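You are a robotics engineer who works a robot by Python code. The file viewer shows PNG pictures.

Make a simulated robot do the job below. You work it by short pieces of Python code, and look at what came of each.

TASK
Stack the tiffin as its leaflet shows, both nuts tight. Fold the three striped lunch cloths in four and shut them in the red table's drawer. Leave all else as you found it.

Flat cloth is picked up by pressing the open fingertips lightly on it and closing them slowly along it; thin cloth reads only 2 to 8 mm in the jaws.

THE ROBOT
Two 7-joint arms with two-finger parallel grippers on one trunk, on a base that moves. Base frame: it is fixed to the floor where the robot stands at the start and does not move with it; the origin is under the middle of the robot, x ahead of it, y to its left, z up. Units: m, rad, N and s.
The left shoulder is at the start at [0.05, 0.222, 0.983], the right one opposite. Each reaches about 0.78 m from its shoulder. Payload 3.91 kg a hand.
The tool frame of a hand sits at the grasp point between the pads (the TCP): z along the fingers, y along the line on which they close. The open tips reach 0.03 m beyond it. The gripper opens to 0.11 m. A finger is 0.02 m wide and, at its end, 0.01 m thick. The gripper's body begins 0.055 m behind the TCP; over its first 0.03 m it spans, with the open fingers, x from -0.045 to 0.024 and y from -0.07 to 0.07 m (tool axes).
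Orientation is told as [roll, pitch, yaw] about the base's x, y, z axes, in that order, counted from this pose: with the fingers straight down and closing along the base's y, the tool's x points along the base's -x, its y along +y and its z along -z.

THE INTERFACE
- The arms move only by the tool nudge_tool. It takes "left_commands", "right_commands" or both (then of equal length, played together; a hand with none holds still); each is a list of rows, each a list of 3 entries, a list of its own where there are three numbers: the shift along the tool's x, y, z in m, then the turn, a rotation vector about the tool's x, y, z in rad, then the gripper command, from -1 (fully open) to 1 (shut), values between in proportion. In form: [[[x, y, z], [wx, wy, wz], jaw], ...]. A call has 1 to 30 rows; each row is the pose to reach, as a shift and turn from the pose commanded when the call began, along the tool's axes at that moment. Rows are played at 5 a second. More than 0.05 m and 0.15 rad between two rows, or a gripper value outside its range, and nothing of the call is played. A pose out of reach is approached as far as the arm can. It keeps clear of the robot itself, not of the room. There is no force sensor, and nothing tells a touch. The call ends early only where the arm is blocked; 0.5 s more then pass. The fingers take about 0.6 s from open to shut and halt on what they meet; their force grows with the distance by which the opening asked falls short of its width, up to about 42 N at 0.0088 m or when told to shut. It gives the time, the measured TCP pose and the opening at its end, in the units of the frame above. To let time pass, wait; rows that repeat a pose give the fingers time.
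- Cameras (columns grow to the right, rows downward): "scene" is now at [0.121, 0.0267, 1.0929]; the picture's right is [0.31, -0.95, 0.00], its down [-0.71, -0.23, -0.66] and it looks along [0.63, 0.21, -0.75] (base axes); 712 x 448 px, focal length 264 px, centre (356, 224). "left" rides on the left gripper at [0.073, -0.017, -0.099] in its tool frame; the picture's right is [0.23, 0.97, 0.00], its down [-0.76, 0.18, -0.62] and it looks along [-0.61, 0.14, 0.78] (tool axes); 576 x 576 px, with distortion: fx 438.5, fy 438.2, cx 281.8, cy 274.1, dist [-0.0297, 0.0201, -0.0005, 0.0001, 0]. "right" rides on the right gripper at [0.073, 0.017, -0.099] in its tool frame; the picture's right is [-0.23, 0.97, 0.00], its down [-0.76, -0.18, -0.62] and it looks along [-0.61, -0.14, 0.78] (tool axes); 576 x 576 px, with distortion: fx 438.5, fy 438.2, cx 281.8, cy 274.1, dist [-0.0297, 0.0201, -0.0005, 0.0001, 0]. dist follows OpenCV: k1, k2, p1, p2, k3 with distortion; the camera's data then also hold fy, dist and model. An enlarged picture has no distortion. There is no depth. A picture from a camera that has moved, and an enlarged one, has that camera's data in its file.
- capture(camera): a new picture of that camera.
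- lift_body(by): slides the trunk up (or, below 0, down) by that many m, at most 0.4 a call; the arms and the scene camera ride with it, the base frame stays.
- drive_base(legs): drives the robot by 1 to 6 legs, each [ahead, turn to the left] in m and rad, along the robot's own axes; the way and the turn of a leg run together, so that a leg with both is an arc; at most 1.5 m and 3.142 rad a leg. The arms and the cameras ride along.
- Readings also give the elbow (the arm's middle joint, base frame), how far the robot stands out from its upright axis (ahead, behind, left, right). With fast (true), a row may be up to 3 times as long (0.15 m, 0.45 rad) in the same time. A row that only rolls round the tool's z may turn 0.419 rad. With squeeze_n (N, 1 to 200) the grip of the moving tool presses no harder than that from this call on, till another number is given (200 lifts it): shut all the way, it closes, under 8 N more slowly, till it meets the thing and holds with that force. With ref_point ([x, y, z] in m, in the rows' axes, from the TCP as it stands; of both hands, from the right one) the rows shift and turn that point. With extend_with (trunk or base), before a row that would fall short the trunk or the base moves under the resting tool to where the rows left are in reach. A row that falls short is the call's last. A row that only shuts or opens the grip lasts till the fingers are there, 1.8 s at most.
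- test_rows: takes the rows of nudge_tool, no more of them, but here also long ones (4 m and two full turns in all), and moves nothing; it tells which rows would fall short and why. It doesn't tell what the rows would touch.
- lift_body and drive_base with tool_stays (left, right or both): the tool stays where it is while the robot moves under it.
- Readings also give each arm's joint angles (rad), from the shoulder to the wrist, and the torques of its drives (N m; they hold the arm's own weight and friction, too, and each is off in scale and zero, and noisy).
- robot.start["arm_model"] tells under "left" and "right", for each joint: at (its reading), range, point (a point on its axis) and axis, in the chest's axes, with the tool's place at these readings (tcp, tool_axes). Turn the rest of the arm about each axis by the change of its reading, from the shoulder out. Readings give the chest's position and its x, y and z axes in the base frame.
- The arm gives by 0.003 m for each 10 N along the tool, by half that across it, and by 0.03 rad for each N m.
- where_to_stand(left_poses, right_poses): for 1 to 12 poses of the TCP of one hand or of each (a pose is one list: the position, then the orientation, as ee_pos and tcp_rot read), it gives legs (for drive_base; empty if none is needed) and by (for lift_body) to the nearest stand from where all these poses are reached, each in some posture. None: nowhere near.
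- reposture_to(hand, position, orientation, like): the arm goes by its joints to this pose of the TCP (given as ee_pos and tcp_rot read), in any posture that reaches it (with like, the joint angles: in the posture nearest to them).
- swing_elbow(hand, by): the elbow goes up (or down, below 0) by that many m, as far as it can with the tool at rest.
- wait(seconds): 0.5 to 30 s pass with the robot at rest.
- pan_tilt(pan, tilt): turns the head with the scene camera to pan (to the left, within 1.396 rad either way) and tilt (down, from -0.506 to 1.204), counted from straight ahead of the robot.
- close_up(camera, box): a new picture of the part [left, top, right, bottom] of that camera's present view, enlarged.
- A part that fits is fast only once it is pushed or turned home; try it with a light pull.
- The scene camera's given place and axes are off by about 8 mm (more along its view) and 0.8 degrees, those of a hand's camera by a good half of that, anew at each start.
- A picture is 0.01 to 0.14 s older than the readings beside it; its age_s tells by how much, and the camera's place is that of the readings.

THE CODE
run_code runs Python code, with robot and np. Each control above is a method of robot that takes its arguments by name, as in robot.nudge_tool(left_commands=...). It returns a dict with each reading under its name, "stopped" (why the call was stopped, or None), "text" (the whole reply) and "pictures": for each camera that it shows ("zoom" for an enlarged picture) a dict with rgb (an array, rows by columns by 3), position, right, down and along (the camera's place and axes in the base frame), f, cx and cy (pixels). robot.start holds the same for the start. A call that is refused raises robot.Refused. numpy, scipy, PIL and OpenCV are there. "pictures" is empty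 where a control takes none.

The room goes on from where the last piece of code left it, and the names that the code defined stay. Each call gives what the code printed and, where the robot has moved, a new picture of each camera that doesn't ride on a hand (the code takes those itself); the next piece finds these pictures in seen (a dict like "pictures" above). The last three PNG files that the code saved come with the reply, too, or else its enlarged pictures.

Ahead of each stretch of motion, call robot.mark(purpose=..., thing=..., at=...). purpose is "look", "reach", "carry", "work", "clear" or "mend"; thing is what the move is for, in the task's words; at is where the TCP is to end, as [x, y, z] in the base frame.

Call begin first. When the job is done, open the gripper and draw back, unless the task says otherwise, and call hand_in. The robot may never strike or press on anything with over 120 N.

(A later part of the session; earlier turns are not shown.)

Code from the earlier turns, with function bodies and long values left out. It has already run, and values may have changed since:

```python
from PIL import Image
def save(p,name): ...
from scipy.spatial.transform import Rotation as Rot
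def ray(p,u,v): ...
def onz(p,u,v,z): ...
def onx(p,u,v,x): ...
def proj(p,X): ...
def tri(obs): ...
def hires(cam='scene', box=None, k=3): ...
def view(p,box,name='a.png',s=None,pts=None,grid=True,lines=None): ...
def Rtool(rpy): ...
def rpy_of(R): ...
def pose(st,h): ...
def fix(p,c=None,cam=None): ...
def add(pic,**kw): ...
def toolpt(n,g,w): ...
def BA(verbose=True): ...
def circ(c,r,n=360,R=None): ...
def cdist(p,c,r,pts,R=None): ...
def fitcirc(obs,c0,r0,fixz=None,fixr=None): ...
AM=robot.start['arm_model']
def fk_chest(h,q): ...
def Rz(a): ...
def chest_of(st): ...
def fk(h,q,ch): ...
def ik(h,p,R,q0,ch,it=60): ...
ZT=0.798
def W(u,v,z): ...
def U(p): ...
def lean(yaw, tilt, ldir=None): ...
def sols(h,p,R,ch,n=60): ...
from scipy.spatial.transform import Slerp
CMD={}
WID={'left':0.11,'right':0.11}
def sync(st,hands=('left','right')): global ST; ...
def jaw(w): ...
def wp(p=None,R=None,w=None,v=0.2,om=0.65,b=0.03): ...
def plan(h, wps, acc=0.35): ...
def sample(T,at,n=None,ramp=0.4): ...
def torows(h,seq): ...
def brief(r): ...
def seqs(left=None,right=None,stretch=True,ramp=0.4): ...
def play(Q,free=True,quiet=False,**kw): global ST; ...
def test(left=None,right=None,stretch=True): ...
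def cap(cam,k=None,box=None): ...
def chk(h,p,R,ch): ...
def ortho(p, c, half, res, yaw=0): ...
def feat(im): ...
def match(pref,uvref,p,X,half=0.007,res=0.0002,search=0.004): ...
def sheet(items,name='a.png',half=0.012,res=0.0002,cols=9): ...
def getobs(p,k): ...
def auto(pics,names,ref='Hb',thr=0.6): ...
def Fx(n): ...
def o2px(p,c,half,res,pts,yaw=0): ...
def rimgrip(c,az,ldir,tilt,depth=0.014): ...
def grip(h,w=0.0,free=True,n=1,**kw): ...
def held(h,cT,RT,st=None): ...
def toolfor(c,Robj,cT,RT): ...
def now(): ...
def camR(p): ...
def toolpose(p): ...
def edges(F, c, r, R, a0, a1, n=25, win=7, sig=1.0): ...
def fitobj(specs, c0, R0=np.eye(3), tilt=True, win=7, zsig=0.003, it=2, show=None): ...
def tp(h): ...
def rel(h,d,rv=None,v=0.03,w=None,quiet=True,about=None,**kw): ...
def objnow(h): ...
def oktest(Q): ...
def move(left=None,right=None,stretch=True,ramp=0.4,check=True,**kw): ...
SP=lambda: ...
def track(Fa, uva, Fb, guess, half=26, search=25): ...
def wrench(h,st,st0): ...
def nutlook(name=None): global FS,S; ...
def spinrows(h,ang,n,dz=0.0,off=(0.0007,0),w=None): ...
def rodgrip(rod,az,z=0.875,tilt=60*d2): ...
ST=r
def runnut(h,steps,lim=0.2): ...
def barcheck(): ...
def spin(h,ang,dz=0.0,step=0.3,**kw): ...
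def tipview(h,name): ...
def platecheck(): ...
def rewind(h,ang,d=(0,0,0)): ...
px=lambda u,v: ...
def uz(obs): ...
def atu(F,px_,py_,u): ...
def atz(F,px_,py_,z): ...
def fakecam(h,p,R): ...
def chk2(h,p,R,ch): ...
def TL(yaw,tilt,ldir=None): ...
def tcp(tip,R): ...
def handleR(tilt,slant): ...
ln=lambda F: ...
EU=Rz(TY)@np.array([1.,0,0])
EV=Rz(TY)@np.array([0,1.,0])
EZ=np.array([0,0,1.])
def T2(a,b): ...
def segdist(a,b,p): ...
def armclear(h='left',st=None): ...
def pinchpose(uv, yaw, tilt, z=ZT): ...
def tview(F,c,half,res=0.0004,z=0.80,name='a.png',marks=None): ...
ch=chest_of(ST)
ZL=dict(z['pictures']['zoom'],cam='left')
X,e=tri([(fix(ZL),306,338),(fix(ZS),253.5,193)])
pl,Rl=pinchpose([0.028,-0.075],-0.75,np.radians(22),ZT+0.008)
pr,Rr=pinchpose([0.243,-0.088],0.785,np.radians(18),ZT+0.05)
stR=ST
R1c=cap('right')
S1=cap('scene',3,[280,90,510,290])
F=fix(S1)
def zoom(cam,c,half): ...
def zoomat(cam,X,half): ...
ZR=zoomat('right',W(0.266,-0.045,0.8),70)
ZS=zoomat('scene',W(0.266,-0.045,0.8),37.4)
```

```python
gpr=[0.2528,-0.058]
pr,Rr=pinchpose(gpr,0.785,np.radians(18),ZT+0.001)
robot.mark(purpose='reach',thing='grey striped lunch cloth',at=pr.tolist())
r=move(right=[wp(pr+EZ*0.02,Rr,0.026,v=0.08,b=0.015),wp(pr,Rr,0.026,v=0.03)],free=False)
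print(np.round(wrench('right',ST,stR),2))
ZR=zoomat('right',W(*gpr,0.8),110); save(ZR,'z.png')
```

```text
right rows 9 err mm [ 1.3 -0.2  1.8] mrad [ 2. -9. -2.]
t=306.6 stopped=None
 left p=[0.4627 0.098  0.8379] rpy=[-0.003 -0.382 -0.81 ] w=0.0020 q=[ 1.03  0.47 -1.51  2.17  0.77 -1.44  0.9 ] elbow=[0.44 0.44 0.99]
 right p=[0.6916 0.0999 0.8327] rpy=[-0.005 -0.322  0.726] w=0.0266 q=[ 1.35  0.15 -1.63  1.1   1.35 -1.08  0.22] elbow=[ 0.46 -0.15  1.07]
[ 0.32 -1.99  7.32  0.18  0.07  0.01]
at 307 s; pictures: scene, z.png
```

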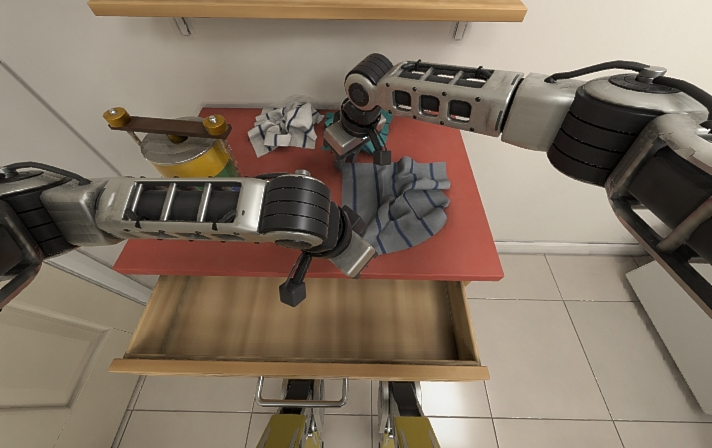

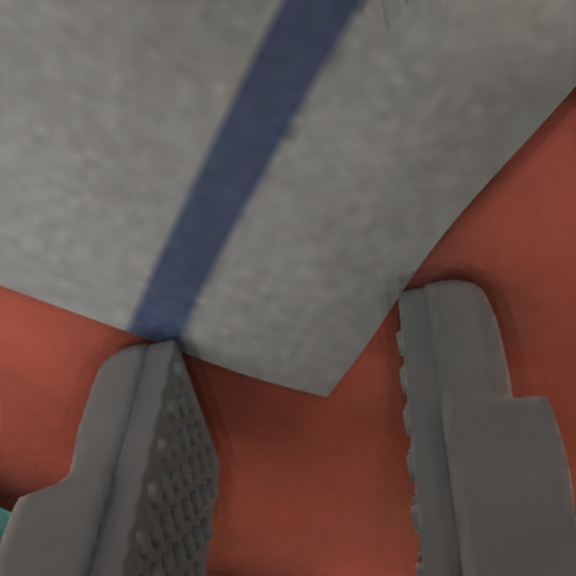

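```python
p0,R0=CMD['right']; d=-0.006*(EU+EV)/np.sqrt(2)
r=move(right=[wp(p0+EZ*0.007,R0,0.026,v=0.03,b=0.003),wp(p0+EZ*0.007+d,R0,0.026,v=0.03,b=0.003),wp(p0+d,R0,0.026,v=0.02)],free=False,ramp=0.2)
print(np.round(wrench('right',ST,stR),2))
ZR=zoomat('right',W(*gpr,0.8),110); save(ZR,'z.png')
```

```text
right rows 5 err mm [2.  0.5 3. ] mrad [ 2. -8. -1.]
t=307.9 stopped=None
 left p=[0.4627 0.0981 0.8379] rpy=[-0.003 -0.382 -0.81 ] w=0.0020 q=[ 1.03  0.47 -1.51  2.17  0.77 -1.44  0.9 ] elbow=[0.44 0.44 0.99]
 right p=[0.6878 0.0966 0.8339] rpy=[-0.004 -0.322  0.726] w=0.0271 q=[ 1.35  0.18 -1.63  1.14  1.34 -1.08  0.23] elbow=[ 0.46 -0.16  1.06]
[-2.13 -1.67 10.45  0.06 -0.01 -0.13]
at 308 s; pictures: scene, z.png
```

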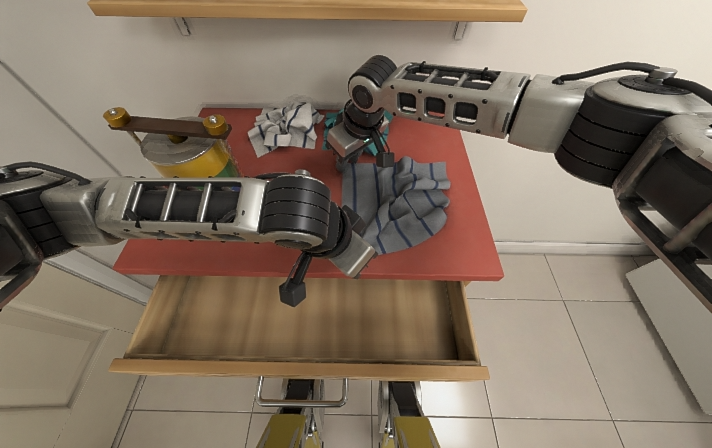

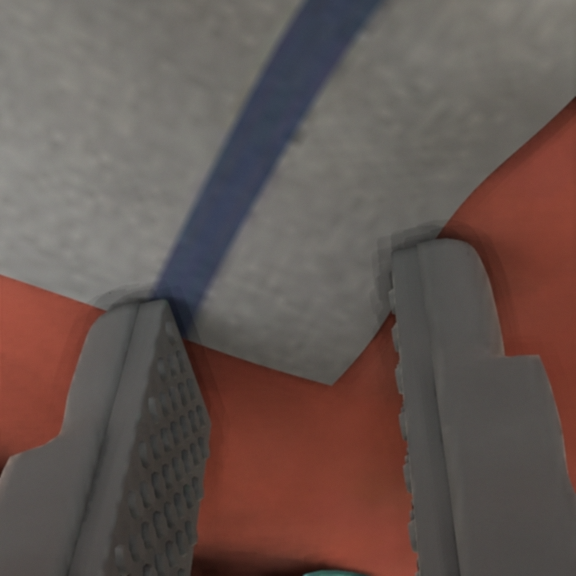

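```python
def closeseq(h,up=0.001,step=0.0036):
    p,R=CMD[h]; w0=WID[h]; n=int(np.floor(w0/step)); ws=np.linspace(w0,0,n+1)[1:]
    return [(p+EZ*up*(i+1)/n,R,float(w)) for i,w in enumerate(ws)]
def slide(h,d,n):
    p,R=CMD[h]; return [(p+np.array(d)*(i+1)/n,R,WID[h]) for i in range(n)]
q=closeseq('right')
r=play({'right':q,'left':slide('left',EU*0.01,len(q))},free=False)
ZR=zoomat('right',W(*gpr,0.8),110); save(ZR,'z.png')
```

```text
right rows 7 err mm [ 0.8 -0.3  0.3] mrad [-1. -7. -1.]
left rows 7 err mm [ 0.  -1.2  0.9] mrad [ 0.  1. -1.]
t=309.6 stopped=None
 left p=[0.473  0.0962 0.8386] rpy=[-0.004 -0.381 -0.811] w=0.0020 q=[ 1.03  0.47 -1.5   2.13  0.78 -1.42  0.87] elbow=[0.44 0.43 0.99]
 right p=[0.6866 0.0958 0.8322] rpy=[-0.006 -0.319  0.727] w=0.0018 q=[ 1.35  0.18 -1.63  1.14  1.33 -1.08  0.24] elbow=[ 0.46 -0.16  1.07]
at 310 s; pictures: scene, z.png
```

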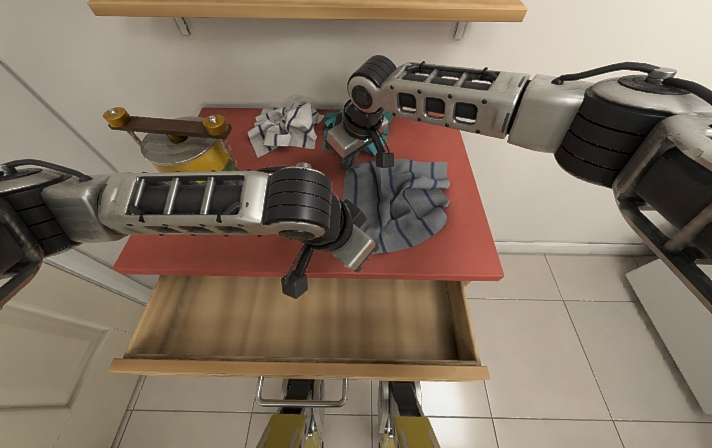

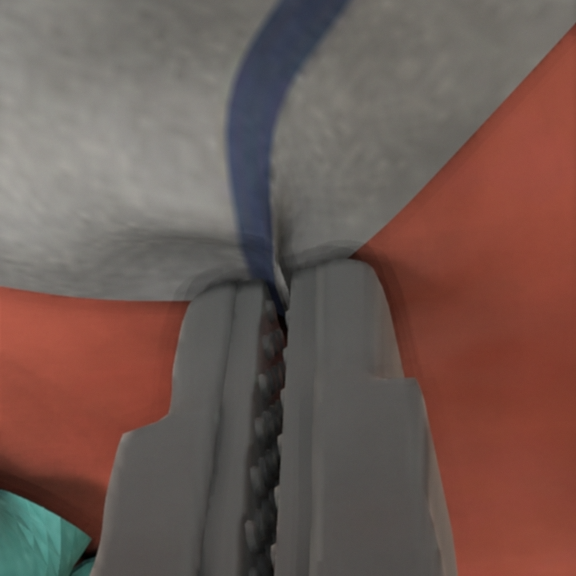

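```python
def handpts(h,w=0.0):
    s=-1 if h=='left' else 1; P=[]
    for x in (-0.01,0.01):
        for y in (-w/2-0.011,w/2+0.011): P+=[(x,y,0.0304),(x,y*1.0,0.0)]
    for x in (-0.045,0.024):
        for y in (-0.07,0,0.07):
            for z in (-0.055,-0.085): P.append((x,y,z))
    for a in np.arange(8)*np.pi/4:
        for z in (-0.12,-0.16,-0.19,-0.225): P.append((0.047*np.cos(a),0.047*np.sin(a),z))
    for x in (0.055,0.11):
        for y in (-0.025,0.025):
            for z in (-0.085,-0.135): P.append((x,y+s*0.02,z))
    return np.array(P)
def Uall(P): 
    P=np.asarray(P); o=W(0,0,0); return np.c_[(P-o)@EU,(P-o)@EV,P[:,2]]
def boxd(Q,lo,hi):
    d=np.maximum(np.maximum(np.array(lo)-Q,Q-np.array(hi)),0); return np.linalg.norm(d,axis=1)
DRW=dict(fi=-0.147,fo=-0.165,floor=0.69,top=0.768)
def clearance(h,seq):
    out={}
    for p,R,w in seq:
        Q=Uall(p+handpts(h,w)@R.T); body=Q[8:]
        d=dict(shelf=boxd(Q,(0.32,-1,1.05),(1,1,2)).min(),
               tiffin=min(boxd(Q,(0.09,0.108,0.79),(0.22,0.30,0.81)).min(),boxd(Q,(0.13,0.105,0.79),(0.18,0.29,0.998)).min(),boxd(Q,(0.099,0.141,0.79),(0.211,0.253,0.97)).min()),
               table=boxd(body,(0,-0.338,0.775),(0.467,0.338,0.798)).min(),
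               wall=(0.467-Q[:,0]).min(),
               front=boxd(Q,(DRW['fo'],-0.287,0.67),(DRW['fi'],0.287,DRW['top'])).min())
        for k in d: out[k]=min(out.get(k,9),round(float(d[k]),3))
    return out
def qpath(h,seq,st=None):
    st=st or ST; q=np.array(st[h+'_joint angles']); c=chest_of(st); Qs=[];E=[]
    for p,R,w in seq:
        q,e,el=ik(h,p,R,q,c); Qs.append(q);E.append(e)
    Qs=np.array(Qs); return 'maxe=%.4f qmin=%s qmax=%s end=%s'%(max(E),np.round(Qs.min(0),2),np.round(Qs.max(0),2),np.round(Qs[-1],2))
print(np.round(np.array(AM['left']['range']).T,2))
GP=np.array([0.005,0,0.026])   # where the pleat sits in the jaws
def gpt(h): p,R=CMD[h]; return U(p+R@GP)
def gpose(uvz,R): return W(*uvz)-R@GP,R
def smooth(x): x=np.clip(x,0,1); return x*x*(3-2*x)
a,b=gpt('left'),gpt('right'); print(a,b,np.linalg.norm(a-b))
RL0,RR0=CMD['left'][1],CMD['right'][1]
RL1=TL(-2.2,np.radians(15),np.pi); RR1=TL(-0.7,np.radians(15),np.pi)
def liftseq(n=20,D=0.206,m1=(0.185,-0.175,ZT+0.265)):
    m0=(a+b)/2; d0=np.linalg.norm((b-a)[:2]); th0=np.arctan2(b[1]-a[1],b[0]-a[0]); L=[];Rr_=[]
    sl=Slerp([0,1],Rot.from_matrix([RL0,RL1])); sr=Slerp([0,1],Rot.from_matrix([RR0,RR1]))
    for i in range(1,n+1):
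        x=i/n; s=smooth(x); sz=smooth(x/0.85)
        th=th0+(-np.pi/2-th0)*s; d=d0+(D-d0)*s
        m=m0+(np.array(m1)-m0)*np.array([s**2,s,sz]); m[0]-=0.035*np.sin(np.pi*s)
        e=np.array([np.cos(th),np.sin(th),(b[2]-a[2])/d0*(1-s)])*d/2
        L.append((*gpose(m-e,sl(s).as_matrix()),0.0)); Rr_.append((*gpose(m+e,sr(s).as_matrix()),0.0))
    return {'left':L,'right':Rr_}
Q=liftseq()
for h in Q: print(h,clearance(h,Q[h]),qpath(h,Q[h]))
print(oktest(Q))
```

```text
[[-1.15 -0.4  -2.57  0.03 -2.86 -2.01 -3.  ]
 [ 2.97  2.57  2.57  2.51  2.86  2.01  3.  ]]
[ 0.0395 -0.0771  0.8117] [ 0.2508 -0.06    0.8056] 0.2120072782474649
left {'shelf': 0.09, 'tiffin': 0.124, 'table': 0.084, 'wall': 0.237, 'front': 0.123} maxe=0.0002 qmin=[ 1.04  0.19 -1.5   1.47  0.79 -1.82 -0.96] qmax=[ 1.72  0.47 -1.26  2.26  1.5  -1.43  0.87] end=[ 1.72  0.19 -1.31  1.47  1.44 -1.8  -0.96]
right {'shelf': 0.069, 'tiffin': 0.108, 'table': 0.081, 'wall': 0.152, 'front': 0.292} maxe=0.0002 qmin=[ 1.36  0.18 -1.63  1.16  1.33 -1.71  0.25] qmax=[ 1.8   0.8  -1.41  1.79  1.57 -1.09  1.63] end=[ 1.8   0.8  -1.42  1.72  1.57 -1.71  1.63]
every row is in reach
at 310 s; pictures: scene
```

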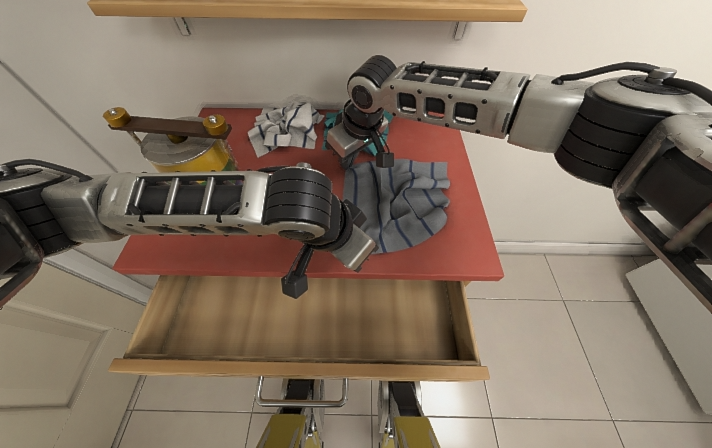

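```python
robot.mark(purpose='work',thing='grey striped lunch cloth',at=Q['right'][-1][0].tolist())
r=play(Q)
print(gpt('left'),gpt('right'))
L1=cap('left'); R1c=cap('right')
Image.fromarray(np.hstack([L1['rgb'],R1c['rgb']])).save('h.png')
S1=cap('scene',2,[256,0,612,260]); save(S1,'s.png')
```

```text
left rows 20 err mm [ 1.  -1.9  0.5] mrad [ 0. -1. -8.]
right rows 20 err mm [-1.6 -1.4 -2.6] mrad [ 2. -7. -4.]
t=314.0 stopped=None
 left p=[0.6131 0.0848 1.0879] rpy=[ 0.214  0.154 -2.25 ] w=0.0021 q=[ 1.75  0.19 -1.35  1.46  1.47 -1.76 -0.96] elbow=[0.49 0.35 1.19]
 right p=[ 0.605  -0.1199  1.0865] rpy=[ 0.177 -0.203 -0.781] w=0.0017 q=[ 1.8   0.81 -1.42  1.74  1.56 -1.7   1.64] elbow=[ 0.37 -0.32  1.19]
[ 0.1861 -0.0739  1.0636] [ 0.1837 -0.2795  1.0604]
at 315 s; pictures: scene, h.png, s.png
```

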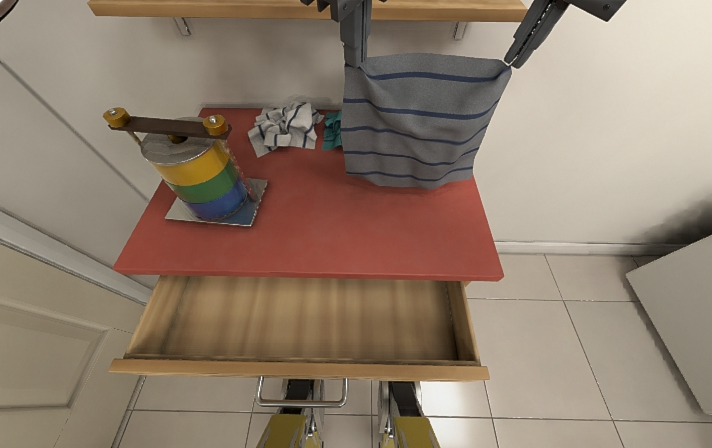

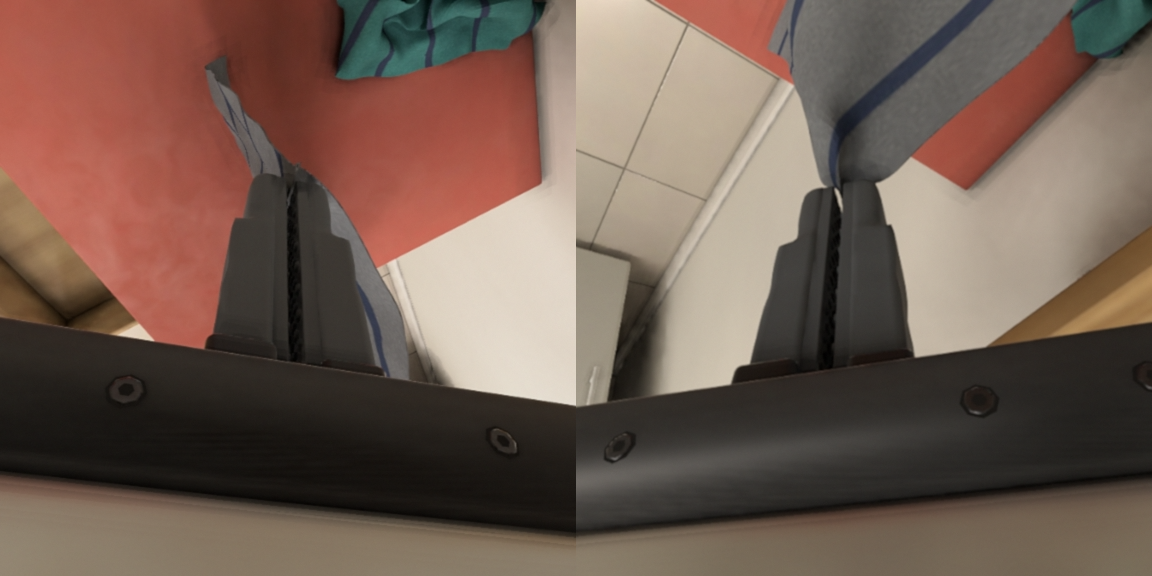

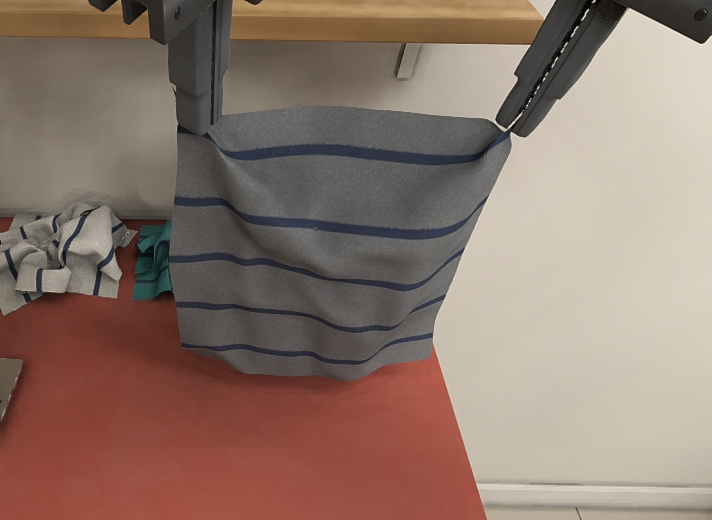

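```python
FS=fix(S1)
ZL=zoom('left',(225,85),48); save(ZL,'z.png')
ZS=zoom('scene',(352,172),37.4); save(ZS,'z2.png')
ZS2=zoom('scene',(460,172),37.4); save(ZS2,'z3.png')
```

```text
at 315 s; pictures: z.png, z2.png, z3.png
```

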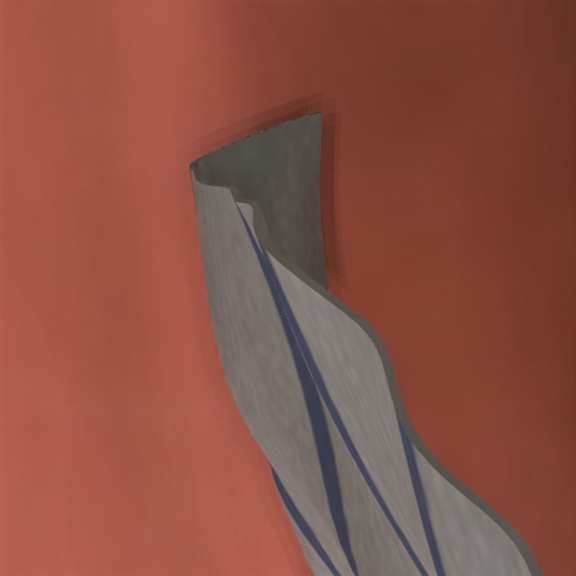

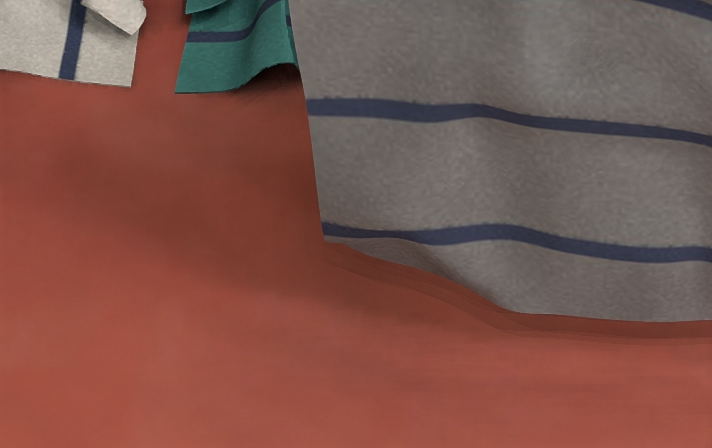

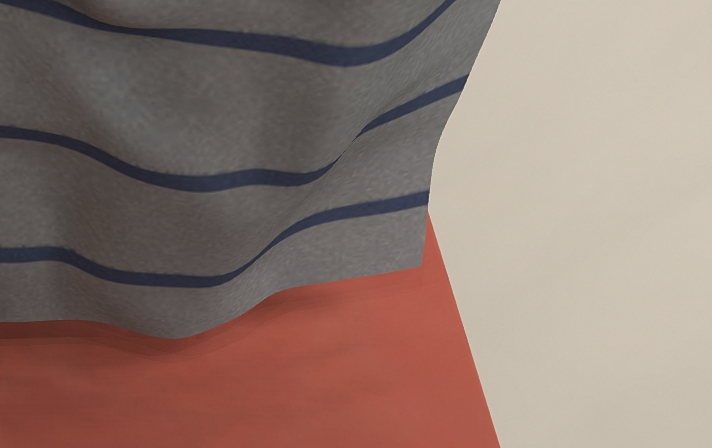

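```python
X,e=tri([(ZL,191,165),(ZS,324,238)]); print('bend at left edge',np.round(U(X),4),e)
for z in (0.80,0.81,0.82,0.83): print(z,np.round(atz(ZL,321,114,z),3),np.round(atz(ZS2,422,266,z),3),np.round(atz(ZS2,175,338,z),3),np.round(atz(ZS,660,321,z),3))
# stripes on the left edge, seen in the plane u=0.18
def onu(F,x,y,u):
    o,d=ray(F,x,y); t=(u-U(o)[0])/(d@EU); return U(o+t*d)
for xy in ((178,129),(175,201),(170,259),(176,305),(181,346)): print(np.round(onu(FS,*xy,0.178),3))
for xy in ((510,134),(486,199),(464,249),(445,297),(433,335),(431,357)): print(np.round(onu(FS,*xy,0.18),3))
```

```text
bend at left edge [ 0.1893 -0.0606  0.8442] [0.0004, 0.0004]
0.8 [ 0.209 -0.07   0.8  ] [ 0.224 -0.329  0.8  ] [ 0.188 -0.234  0.8  ] [ 0.194 -0.178  0.8  ]
0.81 [ 0.209 -0.068  0.81 ] [ 0.215 -0.323  0.81 ] [ 0.179 -0.231  0.81 ] [ 0.186 -0.176  0.81 ]
0.82 [ 0.208 -0.066  0.82 ] [ 0.205 -0.317  0.82 ] [ 0.171 -0.227  0.82 ] [ 0.177 -0.173  0.82 ]
0.83 [ 0.207 -0.065  0.83 ] [ 0.196 -0.311  0.83 ] [ 0.162 -0.224  0.83 ] [ 0.168 -0.171  0.83 ]
[ 0.178 -0.063  1.055]
[ 0.178 -0.06   1.006]
[ 0.178 -0.054  0.957]
[ 0.178 -0.058  0.91 ]
[ 0.178 -0.061  0.86 ]
[ 0.18  -0.276  1.054]
[ 0.18 -0.28  1.01]
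[ 0.18  -0.282  0.969]
[ 0.18  -0.286  0.922]
[ 0.18  -0.293  0.878]
[ 0.18  -0.302  0.848]
at 315 s; pictures: none, as the robot has not moved
```

```python
from scipy.interpolate import CubicSpline
def twopath(pts,Rs,n,ease=True):
    # pts: list of (left uvz, right uvz); Rs: (RL_end,RR_end); smooth path of the two pleats from where they are
    P=np.array([np.r_[gpt('left'),gpt('right')]]+[np.r_[l,r_] for l,r_ in pts])
    s=np.r_[0,np.cumsum(np.linalg.norm(np.diff(P,axis=0),axis=1))]; s/=s[-1]
    cs=CubicSpline(s,P,bc_type='natural') if len(P)>2 else (lambda x:P[0]+(P[1]-P[0])*x)
    sl=[Slerp([0,1],Rot.from_matrix([CMD[h][1],R])) for h,R in zip(('left','right'),Rs)]
    out={'left':[],'right':[]}
    xs=sample(1.0,lambda x:x,n=n,ramp=0.25)
    for x in xs:
        x=min(x,1.0); c=cs(x)
        for k,h in enumerate(('left','right')): out[h].append((*gpose(c[3*k:3*k+3],sl[k](x).as_matrix()),0.0))
    return out
def pair(u,hgt,vc=-0.177,D=0.208): return (u,vc+D/2,ZT+hgt),(u,vc-D/2,ZT+hgt)
Q=twopath([pair(0.175,0.24),pair(0.11,0.18),pair(0.04,0.118)],(TL(-2.25,0),TL(-0.75,0)),13)
for h in Q: print(h,clearance(h,Q[h]),qpath(h,Q[h]))
t=oktest(Q); print(t)
if 'short' not in t:
    robot.mark(purpose='work',thing='grey striped lunch cloth',at=Q['right'][-1][0].tolist())
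    r=play(Q)
    L1=cap('left'); R1c=cap('right')
    Image.fromarray(np.hstack([L1['rgb'],R1c['rgb']])).save('h.png')
    S1=cap('scene',3,[290,100,527,290]); save(S1,'s.png')
```

```text
left {'shelf': 0.091, 'tiffin': 0.094, 'table': 0.199, 'wall': 0.238, 'front': 0.222} maxe=0.0002 qmin=[ 1.46  0.2  -1.47  1.47  1.47 -1.76 -0.96] qmax=[ 1.75  0.28 -1.35  1.93  1.51 -1.68 -0.62] end=[ 1.46  0.28 -1.47  1.93  1.5  -1.68 -0.62]
right {'shelf': 0.078, 'tiffin': 0.306, 'table': 0.199, 'wall': 0.225, 'front': 0.227} maxe=0.0002 qmin=[ 1.55  0.81 -1.55  1.75  1.56 -1.69  1.64] qmax=[ 1.79  1.03 -1.42  2.22  1.59 -1.58  1.94] end=[ 1.55  1.03 -1.55  2.22  1.56 -1.58  1.94]
every row is in reach
left rows 13 err mm [-1.7  1.9 -0. ] mrad [ 1. -1.  5.]
right rows 13 err mm [0.5 2.5 0.7] mrad [-1.  2.  2.]
t=318.4 stopped=None
 left p=[0.4721 0.096  0.942 ] rpy=[ 0.     0.002 -2.304] w=0.0020 q=[ 1.46  0.28 -1.47  1.93  1.5  -1.67 -0.61] elbow=[0.49 0.38 1.1 ]
 right p=[ 0.4688 -0.111   0.9427] rpy=[-0.002  0.001 -0.807] w=0.0017 q=[ 1.55  1.02 -1.55  2.21  1.56 -1.58  1.94] elbow=[ 0.33 -0.36  1.13]
at 318 s; pictures: scene, h.png, s.png
```

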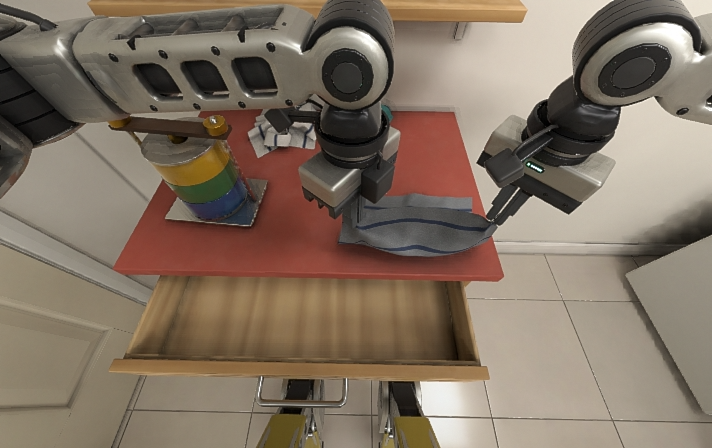

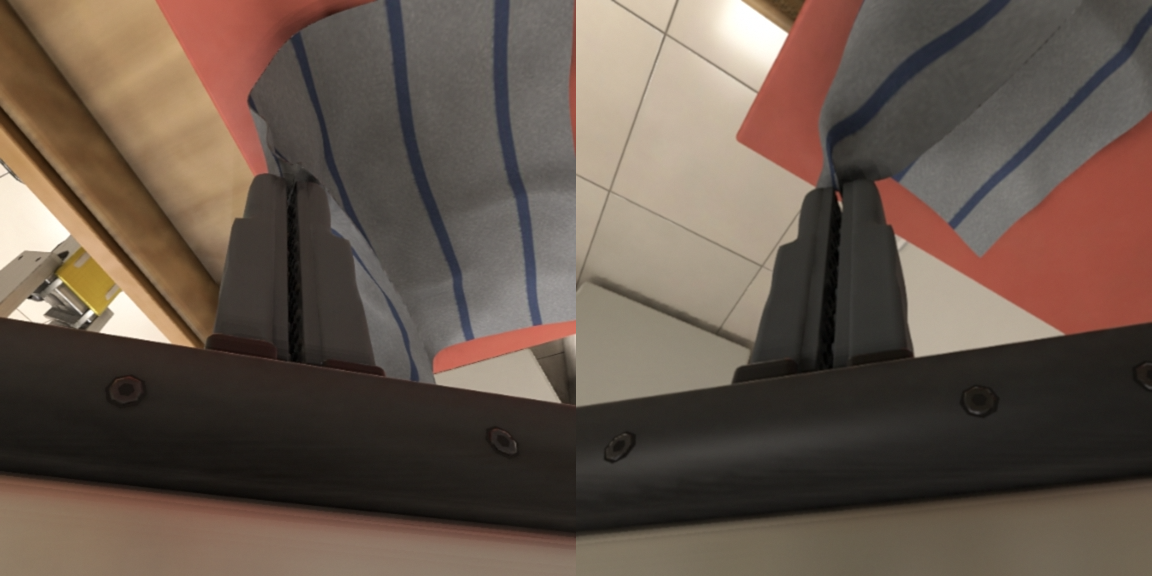

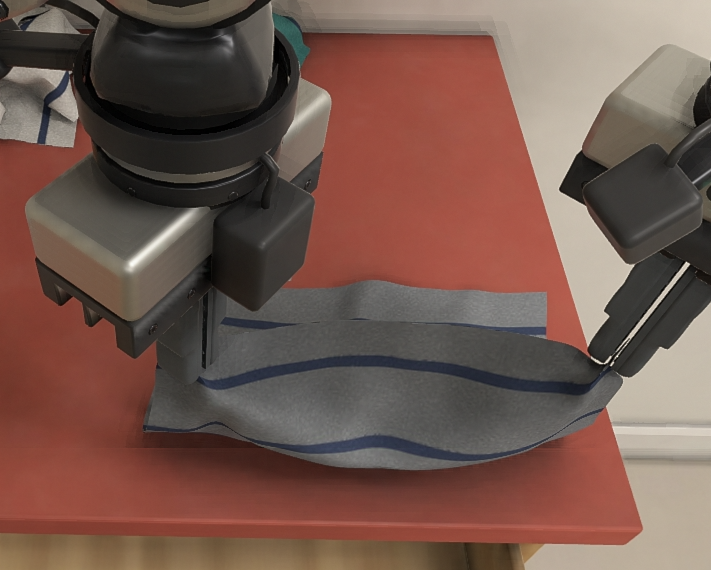

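```python
def multiview(Fs,c,half,res=0.0005,z=0.80,name='t.png',marks=None):
    ims=[]
    for F in Fs:
        tview(F,c,half,res,z,'_tmp.png',marks); ims.append(np.array(Image.open('_tmp.png')))
    import os; os.remove('_tmp.png')
    Image.fromarray(np.vstack(ims)).save(name)
multiview([fix(S1),fix(L1),fix(R1c)],(0.11,-0.18),(0.09,0.17),0.0004)
```

```text
at 318 s; pictures: t.png
```

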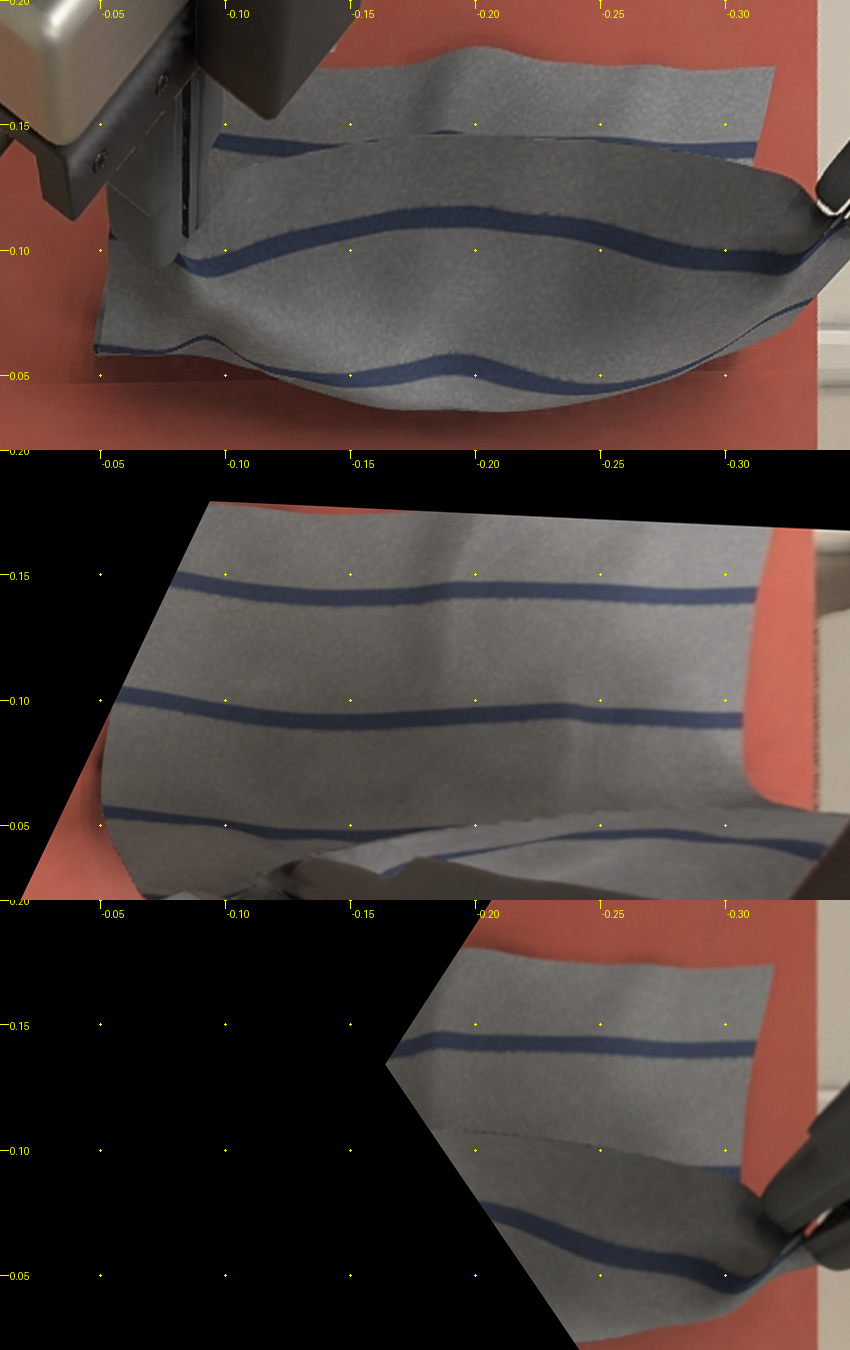

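```python
RLf=TL(-2.4,np.radians(18)); RRf=TL(-0.785,np.radians(15))
Q=twopath([pair(0.085,0.092,-0.18),pair(0.125,0.054,-0.181),((0.156,-0.077,ZT+0.024),(0.151,-0.286,ZT+0.024))],(RLf,RRf),11)
for h in Q: print(h,clearance(h,Q[h]),qpath(h,Q[h]))
t=oktest(Q); print(t)
if 'short' not in t:
    robot.mark(purpose='work',thing='grey striped lunch cloth',at=Q['right'][-1][0].tolist())
    r=play(Q); print(armclear())
    L1=cap('left'); R1c=cap('right')
    Image.fromarray(np.hstack([L1['rgb'],R1c['rgb']])).save('h.png')
    S1=cap('scene',3,[290,100,527,290])
    multiview([fix(S1),fix(L1),fix(R1c)],(0.12,-0.18),(0.09,0.17),0.0004)
```

```text
left {'shelf': 0.065, 'tiffin': 0.054, 'table': 0.095, 'wall': 0.197, 'front': 0.222} maxe=0.0001 qmin=[ 1.27  0.22 -1.47  1.22  1.5  -1.67 -1.44] qmax=[ 1.46  0.3  -1.44  1.92  1.58 -1.48 -0.63] end=[ 1.27  0.22 -1.44  1.22  1.58 -1.48 -1.44]
right {'shelf': 0.148, 'tiffin': 0.263, 'table': 0.097, 'wall': 0.247, 'front': 0.229} maxe=0.0002 qmin=[ 1.41  0.77 -1.71  1.85  1.14 -1.58  1.91] qmax=[ 1.54  1.02 -1.55  2.2   1.55 -1.45  1.93] end=[ 1.41  0.77 -1.71  1.85  1.14 -1.45  1.93]
every row is in reach
left rows 11 err mm [ 1.4 -1.3 -2. ] mrad [-1. -2.  3.]
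right rows 11 err mm [-0.5 -2.8  0.1] mrad [-6.  1. -1.]
t=321.2 stopped=None
 left p=[0.5966 0.0877 0.8463] rpy=[ 0.002 -0.313 -2.457] w=0.0020 q=[ 1.26  0.22 -1.43  1.22  1.57 -1.48 -1.44] elbow=[0.48 0.36 1.05]
 right p=[ 0.5736 -0.1228  0.8485] rpy=[-0.005 -0.266 -0.844] w=0.0017 q=[ 1.42  0.78 -1.72  1.85  1.14 -1.45  1.92] elbow=[ 0.38 -0.32  1.09]
0.016
at 321 s; pictures: scene, h.png, t.png
```

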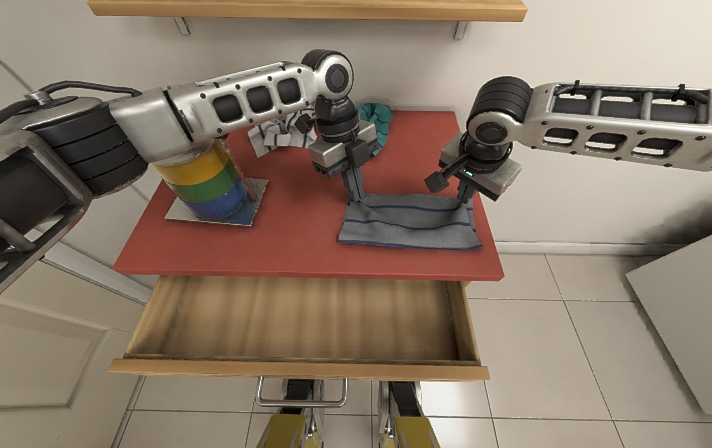

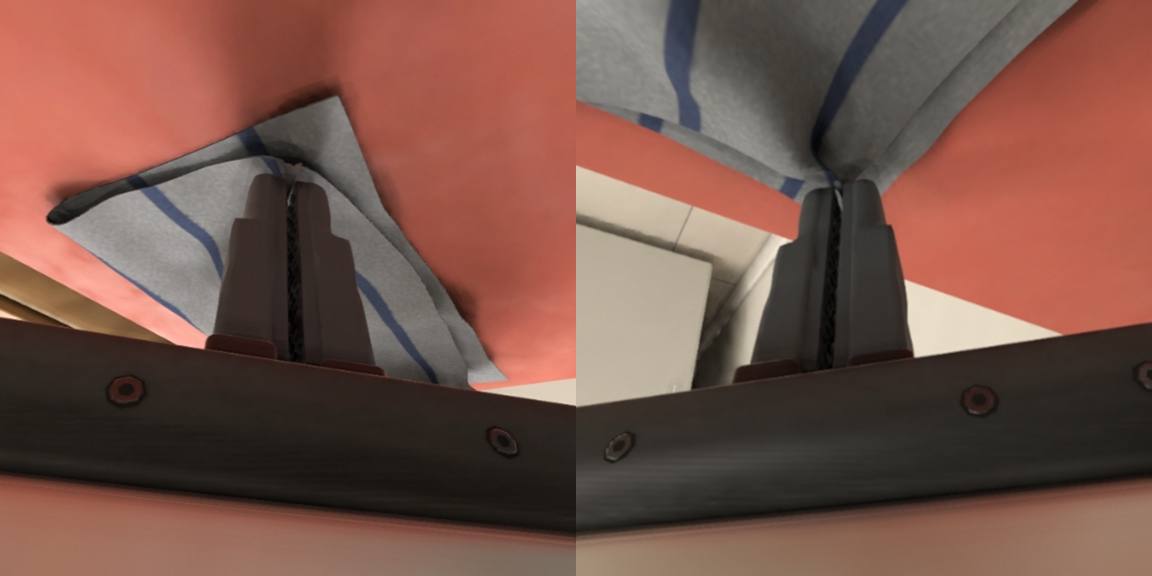

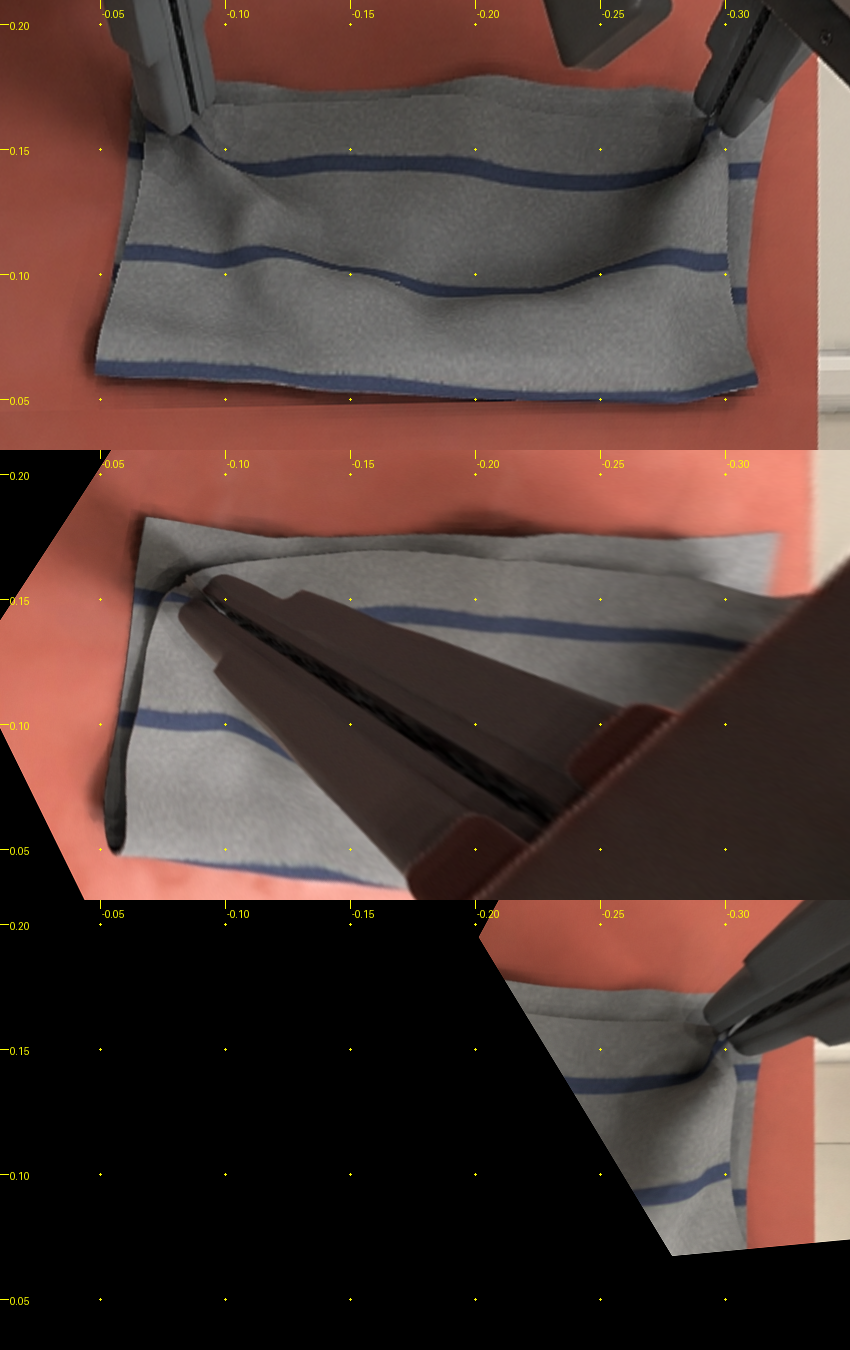

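```python
def simclear(h,seq):
    q=np.array(ST[h+'_joint angles']); c=chest_of(ST); out=[]
    for p,R,w in seq:
        q,e,el=ik(h,p,R,q,c); st=dict(ST); st[h+'_joint angles']=q; out.append(armclear(h,st))
    return out
RLf=TL(-2.4,np.radians(2)); RRf=TL(-0.785,np.radians(15))
zl=ZT+0.005+0.0044; zr=ZT+0.005+0.0044*0.966+0.0047*0.259
Q=twopath([((0.163,-0.084,ZT+0.019),(0.156,-0.294,ZT+0.019)),((0.165,-0.086,zl),(0.158,-0.297,zr))],(RLf,RRf),6)
print(simclear('left',Q['left']))
for h in Q:
    p,R,w=Q[h][-1]; Q[h]+=[(p+EZ*0.0002*(i+1),R,w_) for i,w_ in enumerate((0.007,0.013,0.019,0.025,0.03))]
t=oktest(Q); print(t)
if 'short' not in t and min(simclear('left',Q['left']))>0.012:
    r=play(Q); print(armclear())
    L1=cap('left'); R1c=cap('right')
    Image.fromarray(np.hstack([L1['rgb'],R1c['rgb']])).save('h.png')
    S1=cap('scene',3,[290,100,527,290])
    multiview([fix(S1),fix(L1),fix(R1c)],(0.12,-0.18),(0.09,0.17),0.0004)
```

```text
[np.float64(0.018), np.float64(0.024), np.float64(0.03), np.float64(0.034), np.float64(0.038), np.float64(0.04)]
every row is in reach
left rows 11 err mm [-1.1 -1.   2.1] mrad [ 3.  4. -4.]
right rows 11 err mm [-0.4  1.7 -2. ] mrad [4. 3. 1.]
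t=324.5 stopped=None
 left p=[0.5969 0.0738 0.8367] rpy=[-0.005 -0.036 -2.463] w=0.0302 q=[ 1.32  0.14 -1.57  1.28  1.38 -1.46 -1.25] elbow=[0.48 0.34 1.06]
 right p=[ 0.58   -0.1297  0.8339] rpy=[ 0.    -0.257 -0.843] w=0.0293 q=[ 1.39  0.78 -1.72  1.8   1.13 -1.41  1.89] elbow=[ 0.38 -0.32  1.09]
0.041
at 325 s; pictures: scene, h.png, t.png
```

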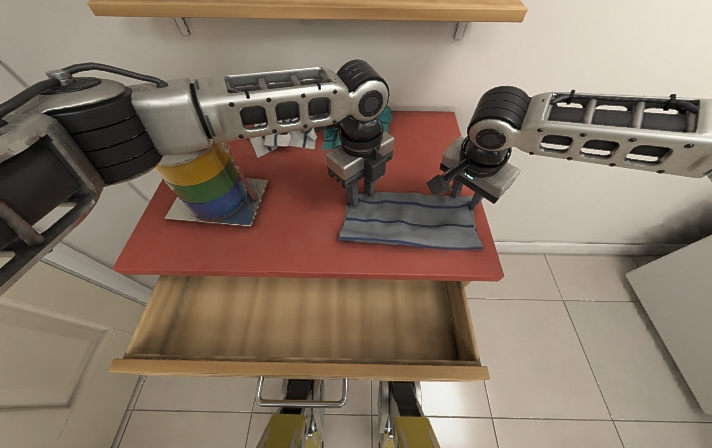

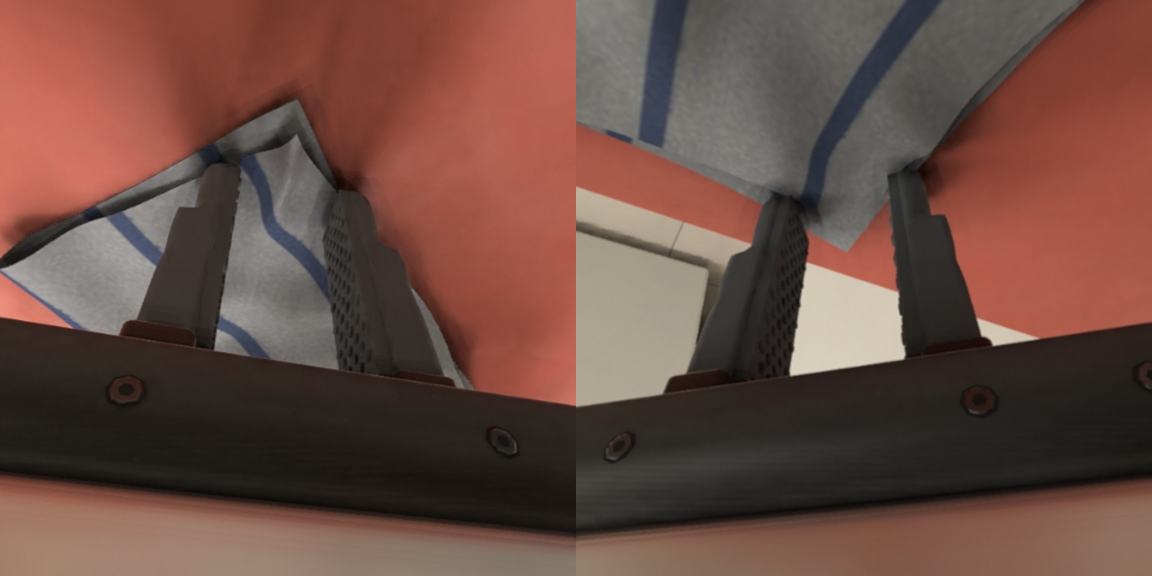

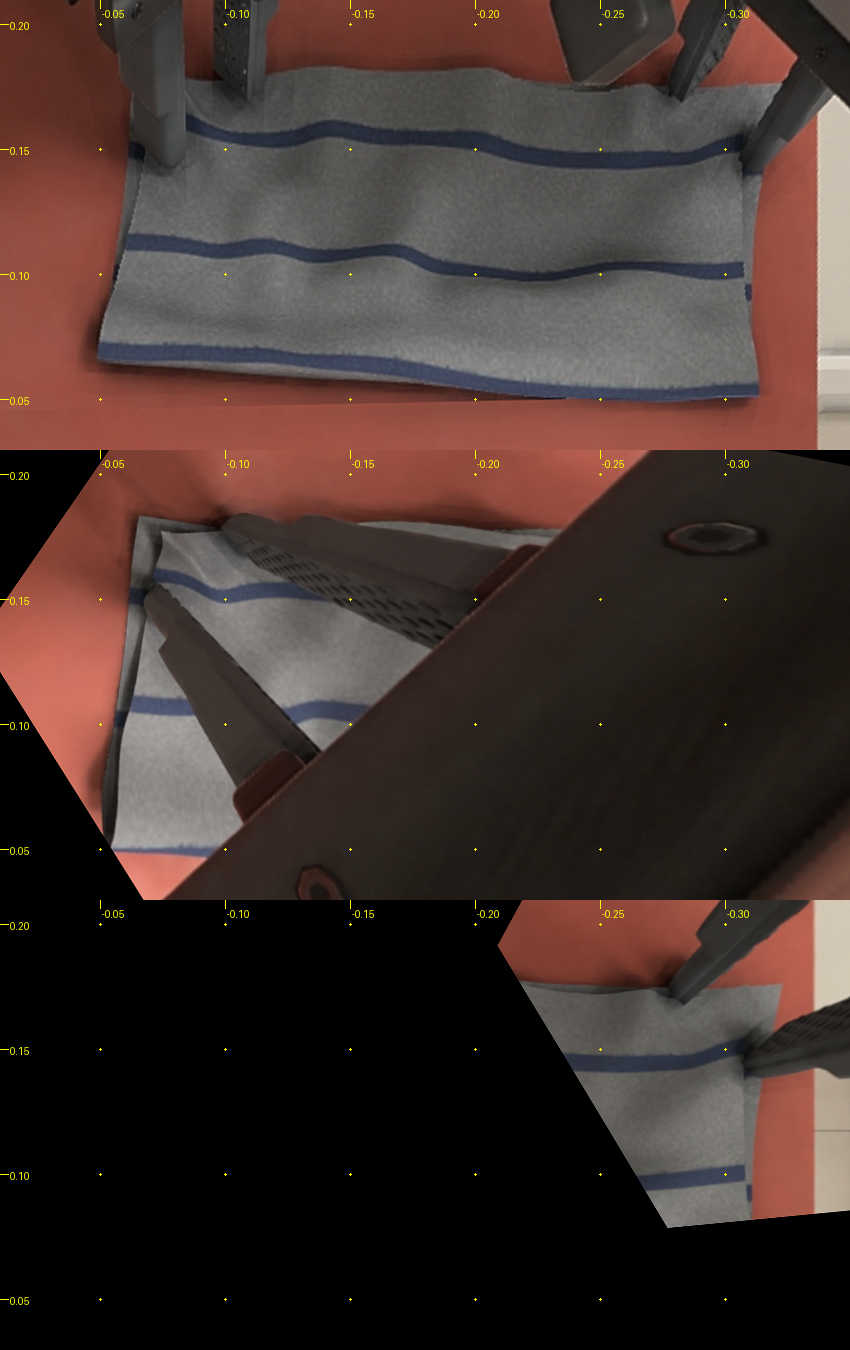

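```python
p0,R0=CMD['right']; pl,Rl=CMD['left']
pr,Rr=pinchpose([0.114,-0.286],0.0,0.0,ZT+0.004)
RLw=TL(-0.6,np.radians(10)); plw=W(0.12,-0.005,1.0)
Q=seqs(left=[wp(pl+EZ*0.05,Rl,0.03,v=0.1,b=0.03),wp(plw,RLw,0.03,v=0.2,om=0.7)],
       right=[wp(p0+EZ*0.022,R0,0.034,v=0.06,b=0.012),wp(pr+EZ*0.028,Rr,0.034,v=0.08,om=0.6,b=0.012),wp(pr+EZ*0.012,Rr,0.034,v=0.04)])
for h in Q: print(h,clearance(h,Q[h]),qpath(h,Q[h]))
print(min(simclear('left',Q['left'])))
t=oktest(Q); print(t)
if 'short' not in t:
    robot.mark(purpose='reach',thing='grey striped lunch cloth',at=pr.tolist())
    r=play(Q); stR=ST
    r=move(right=[wp(pr,Rr,0.034,v=0.03)],free=False,ramp=0.2)
    print(np.round(wrench('right',ST,stR),2))
    L1=cap('left'); R1c=cap('right')
    Image.fromarray(np.hstack([L1['rgb'],R1c['rgb']])).save('h.png')
    S1=cap('scene',3,[290,90,527,290])
    multiview([fix(S1)],(0.24,-0.15),(0.23,0.2),0.0005)
```

```text
left {'shelf': 0.082, 'tiffin': 0.039, 'table': 0.097, 'wall': 0.217, 'front': 0.264} maxe=0.0002 qmin=[ 1.33  0.14 -1.57  1.29  1.38 -1.68 -1.25] qmax=[ 1.5   0.53 -1.3   1.89  1.46 -1.47  0.73] end=[ 1.5   0.53 -1.3   1.89  1.46 -1.68  0.73]
right {'shelf': 0.145, 'tiffin': 0.271, 'table': 0.084, 'wall': 0.241, 'front': 0.221} maxe=0.0002 qmin=[ 1.39  0.78 -1.72  1.81  1.13 -1.45  1.01] qmax=[ 1.45  0.89 -1.7   1.88  1.43 -1.35  1.89] end=[ 1.42  0.88 -1.72  1.87  1.4  -1.35  1.01]
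0.044
every row is in reach
left rows 18 err mm [-1.2  1.5 -0.6] mrad [-4. -2.  3.]
right rows 18 err mm [-0.5 -0.2  2.4] mrad [ 3.  1. -4.]
t=328.5 stopped=None
 left p=[0.5598 0.1624 0.9994] rpy=[-0.002 -0.178 -0.656] w=0.0302 q=[ 1.49  0.54 -1.3   1.9   1.46 -1.68  0.72] elbow=[0.47 0.45 1.12]
 right p=[ 0.5379 -0.1194  0.8468] rpy=[ 0.003  0.001 -0.063] w=0.0337 q=[ 1.42  0.88 -1.71  1.87  1.4  -1.36  1.02] elbow=[ 0.36 -0.34  1.1 ]
right rows 4 err mm [ 1.5 -0.2 -0.3] mrad [-1. -7.  4.]
t=329.7 stopped=None
 left p=[0.5597 0.1624 0.9991] rpy=[-0.001 -0.175 -0.659] w=0.0302 q=[ 1.49  0.54 -1.3   1.89  1.46 -1.68  0.72] elbow=[0.47 0.45 1.12]
 right p=[ 0.5399 -0.1194  0.8321] rpy=[-0.001 -0.007 -0.055] w=0.0337 q=[ 1.39  0.87 -1.72  1.85  1.37 -1.33  1.01] elbow=[ 0.36 -0.34  1.1 ]
[ 0.62  0.03  0.4  -0.02  0.01 -0.03]
at 330 s; pictures: scene, h.png, t.png
```

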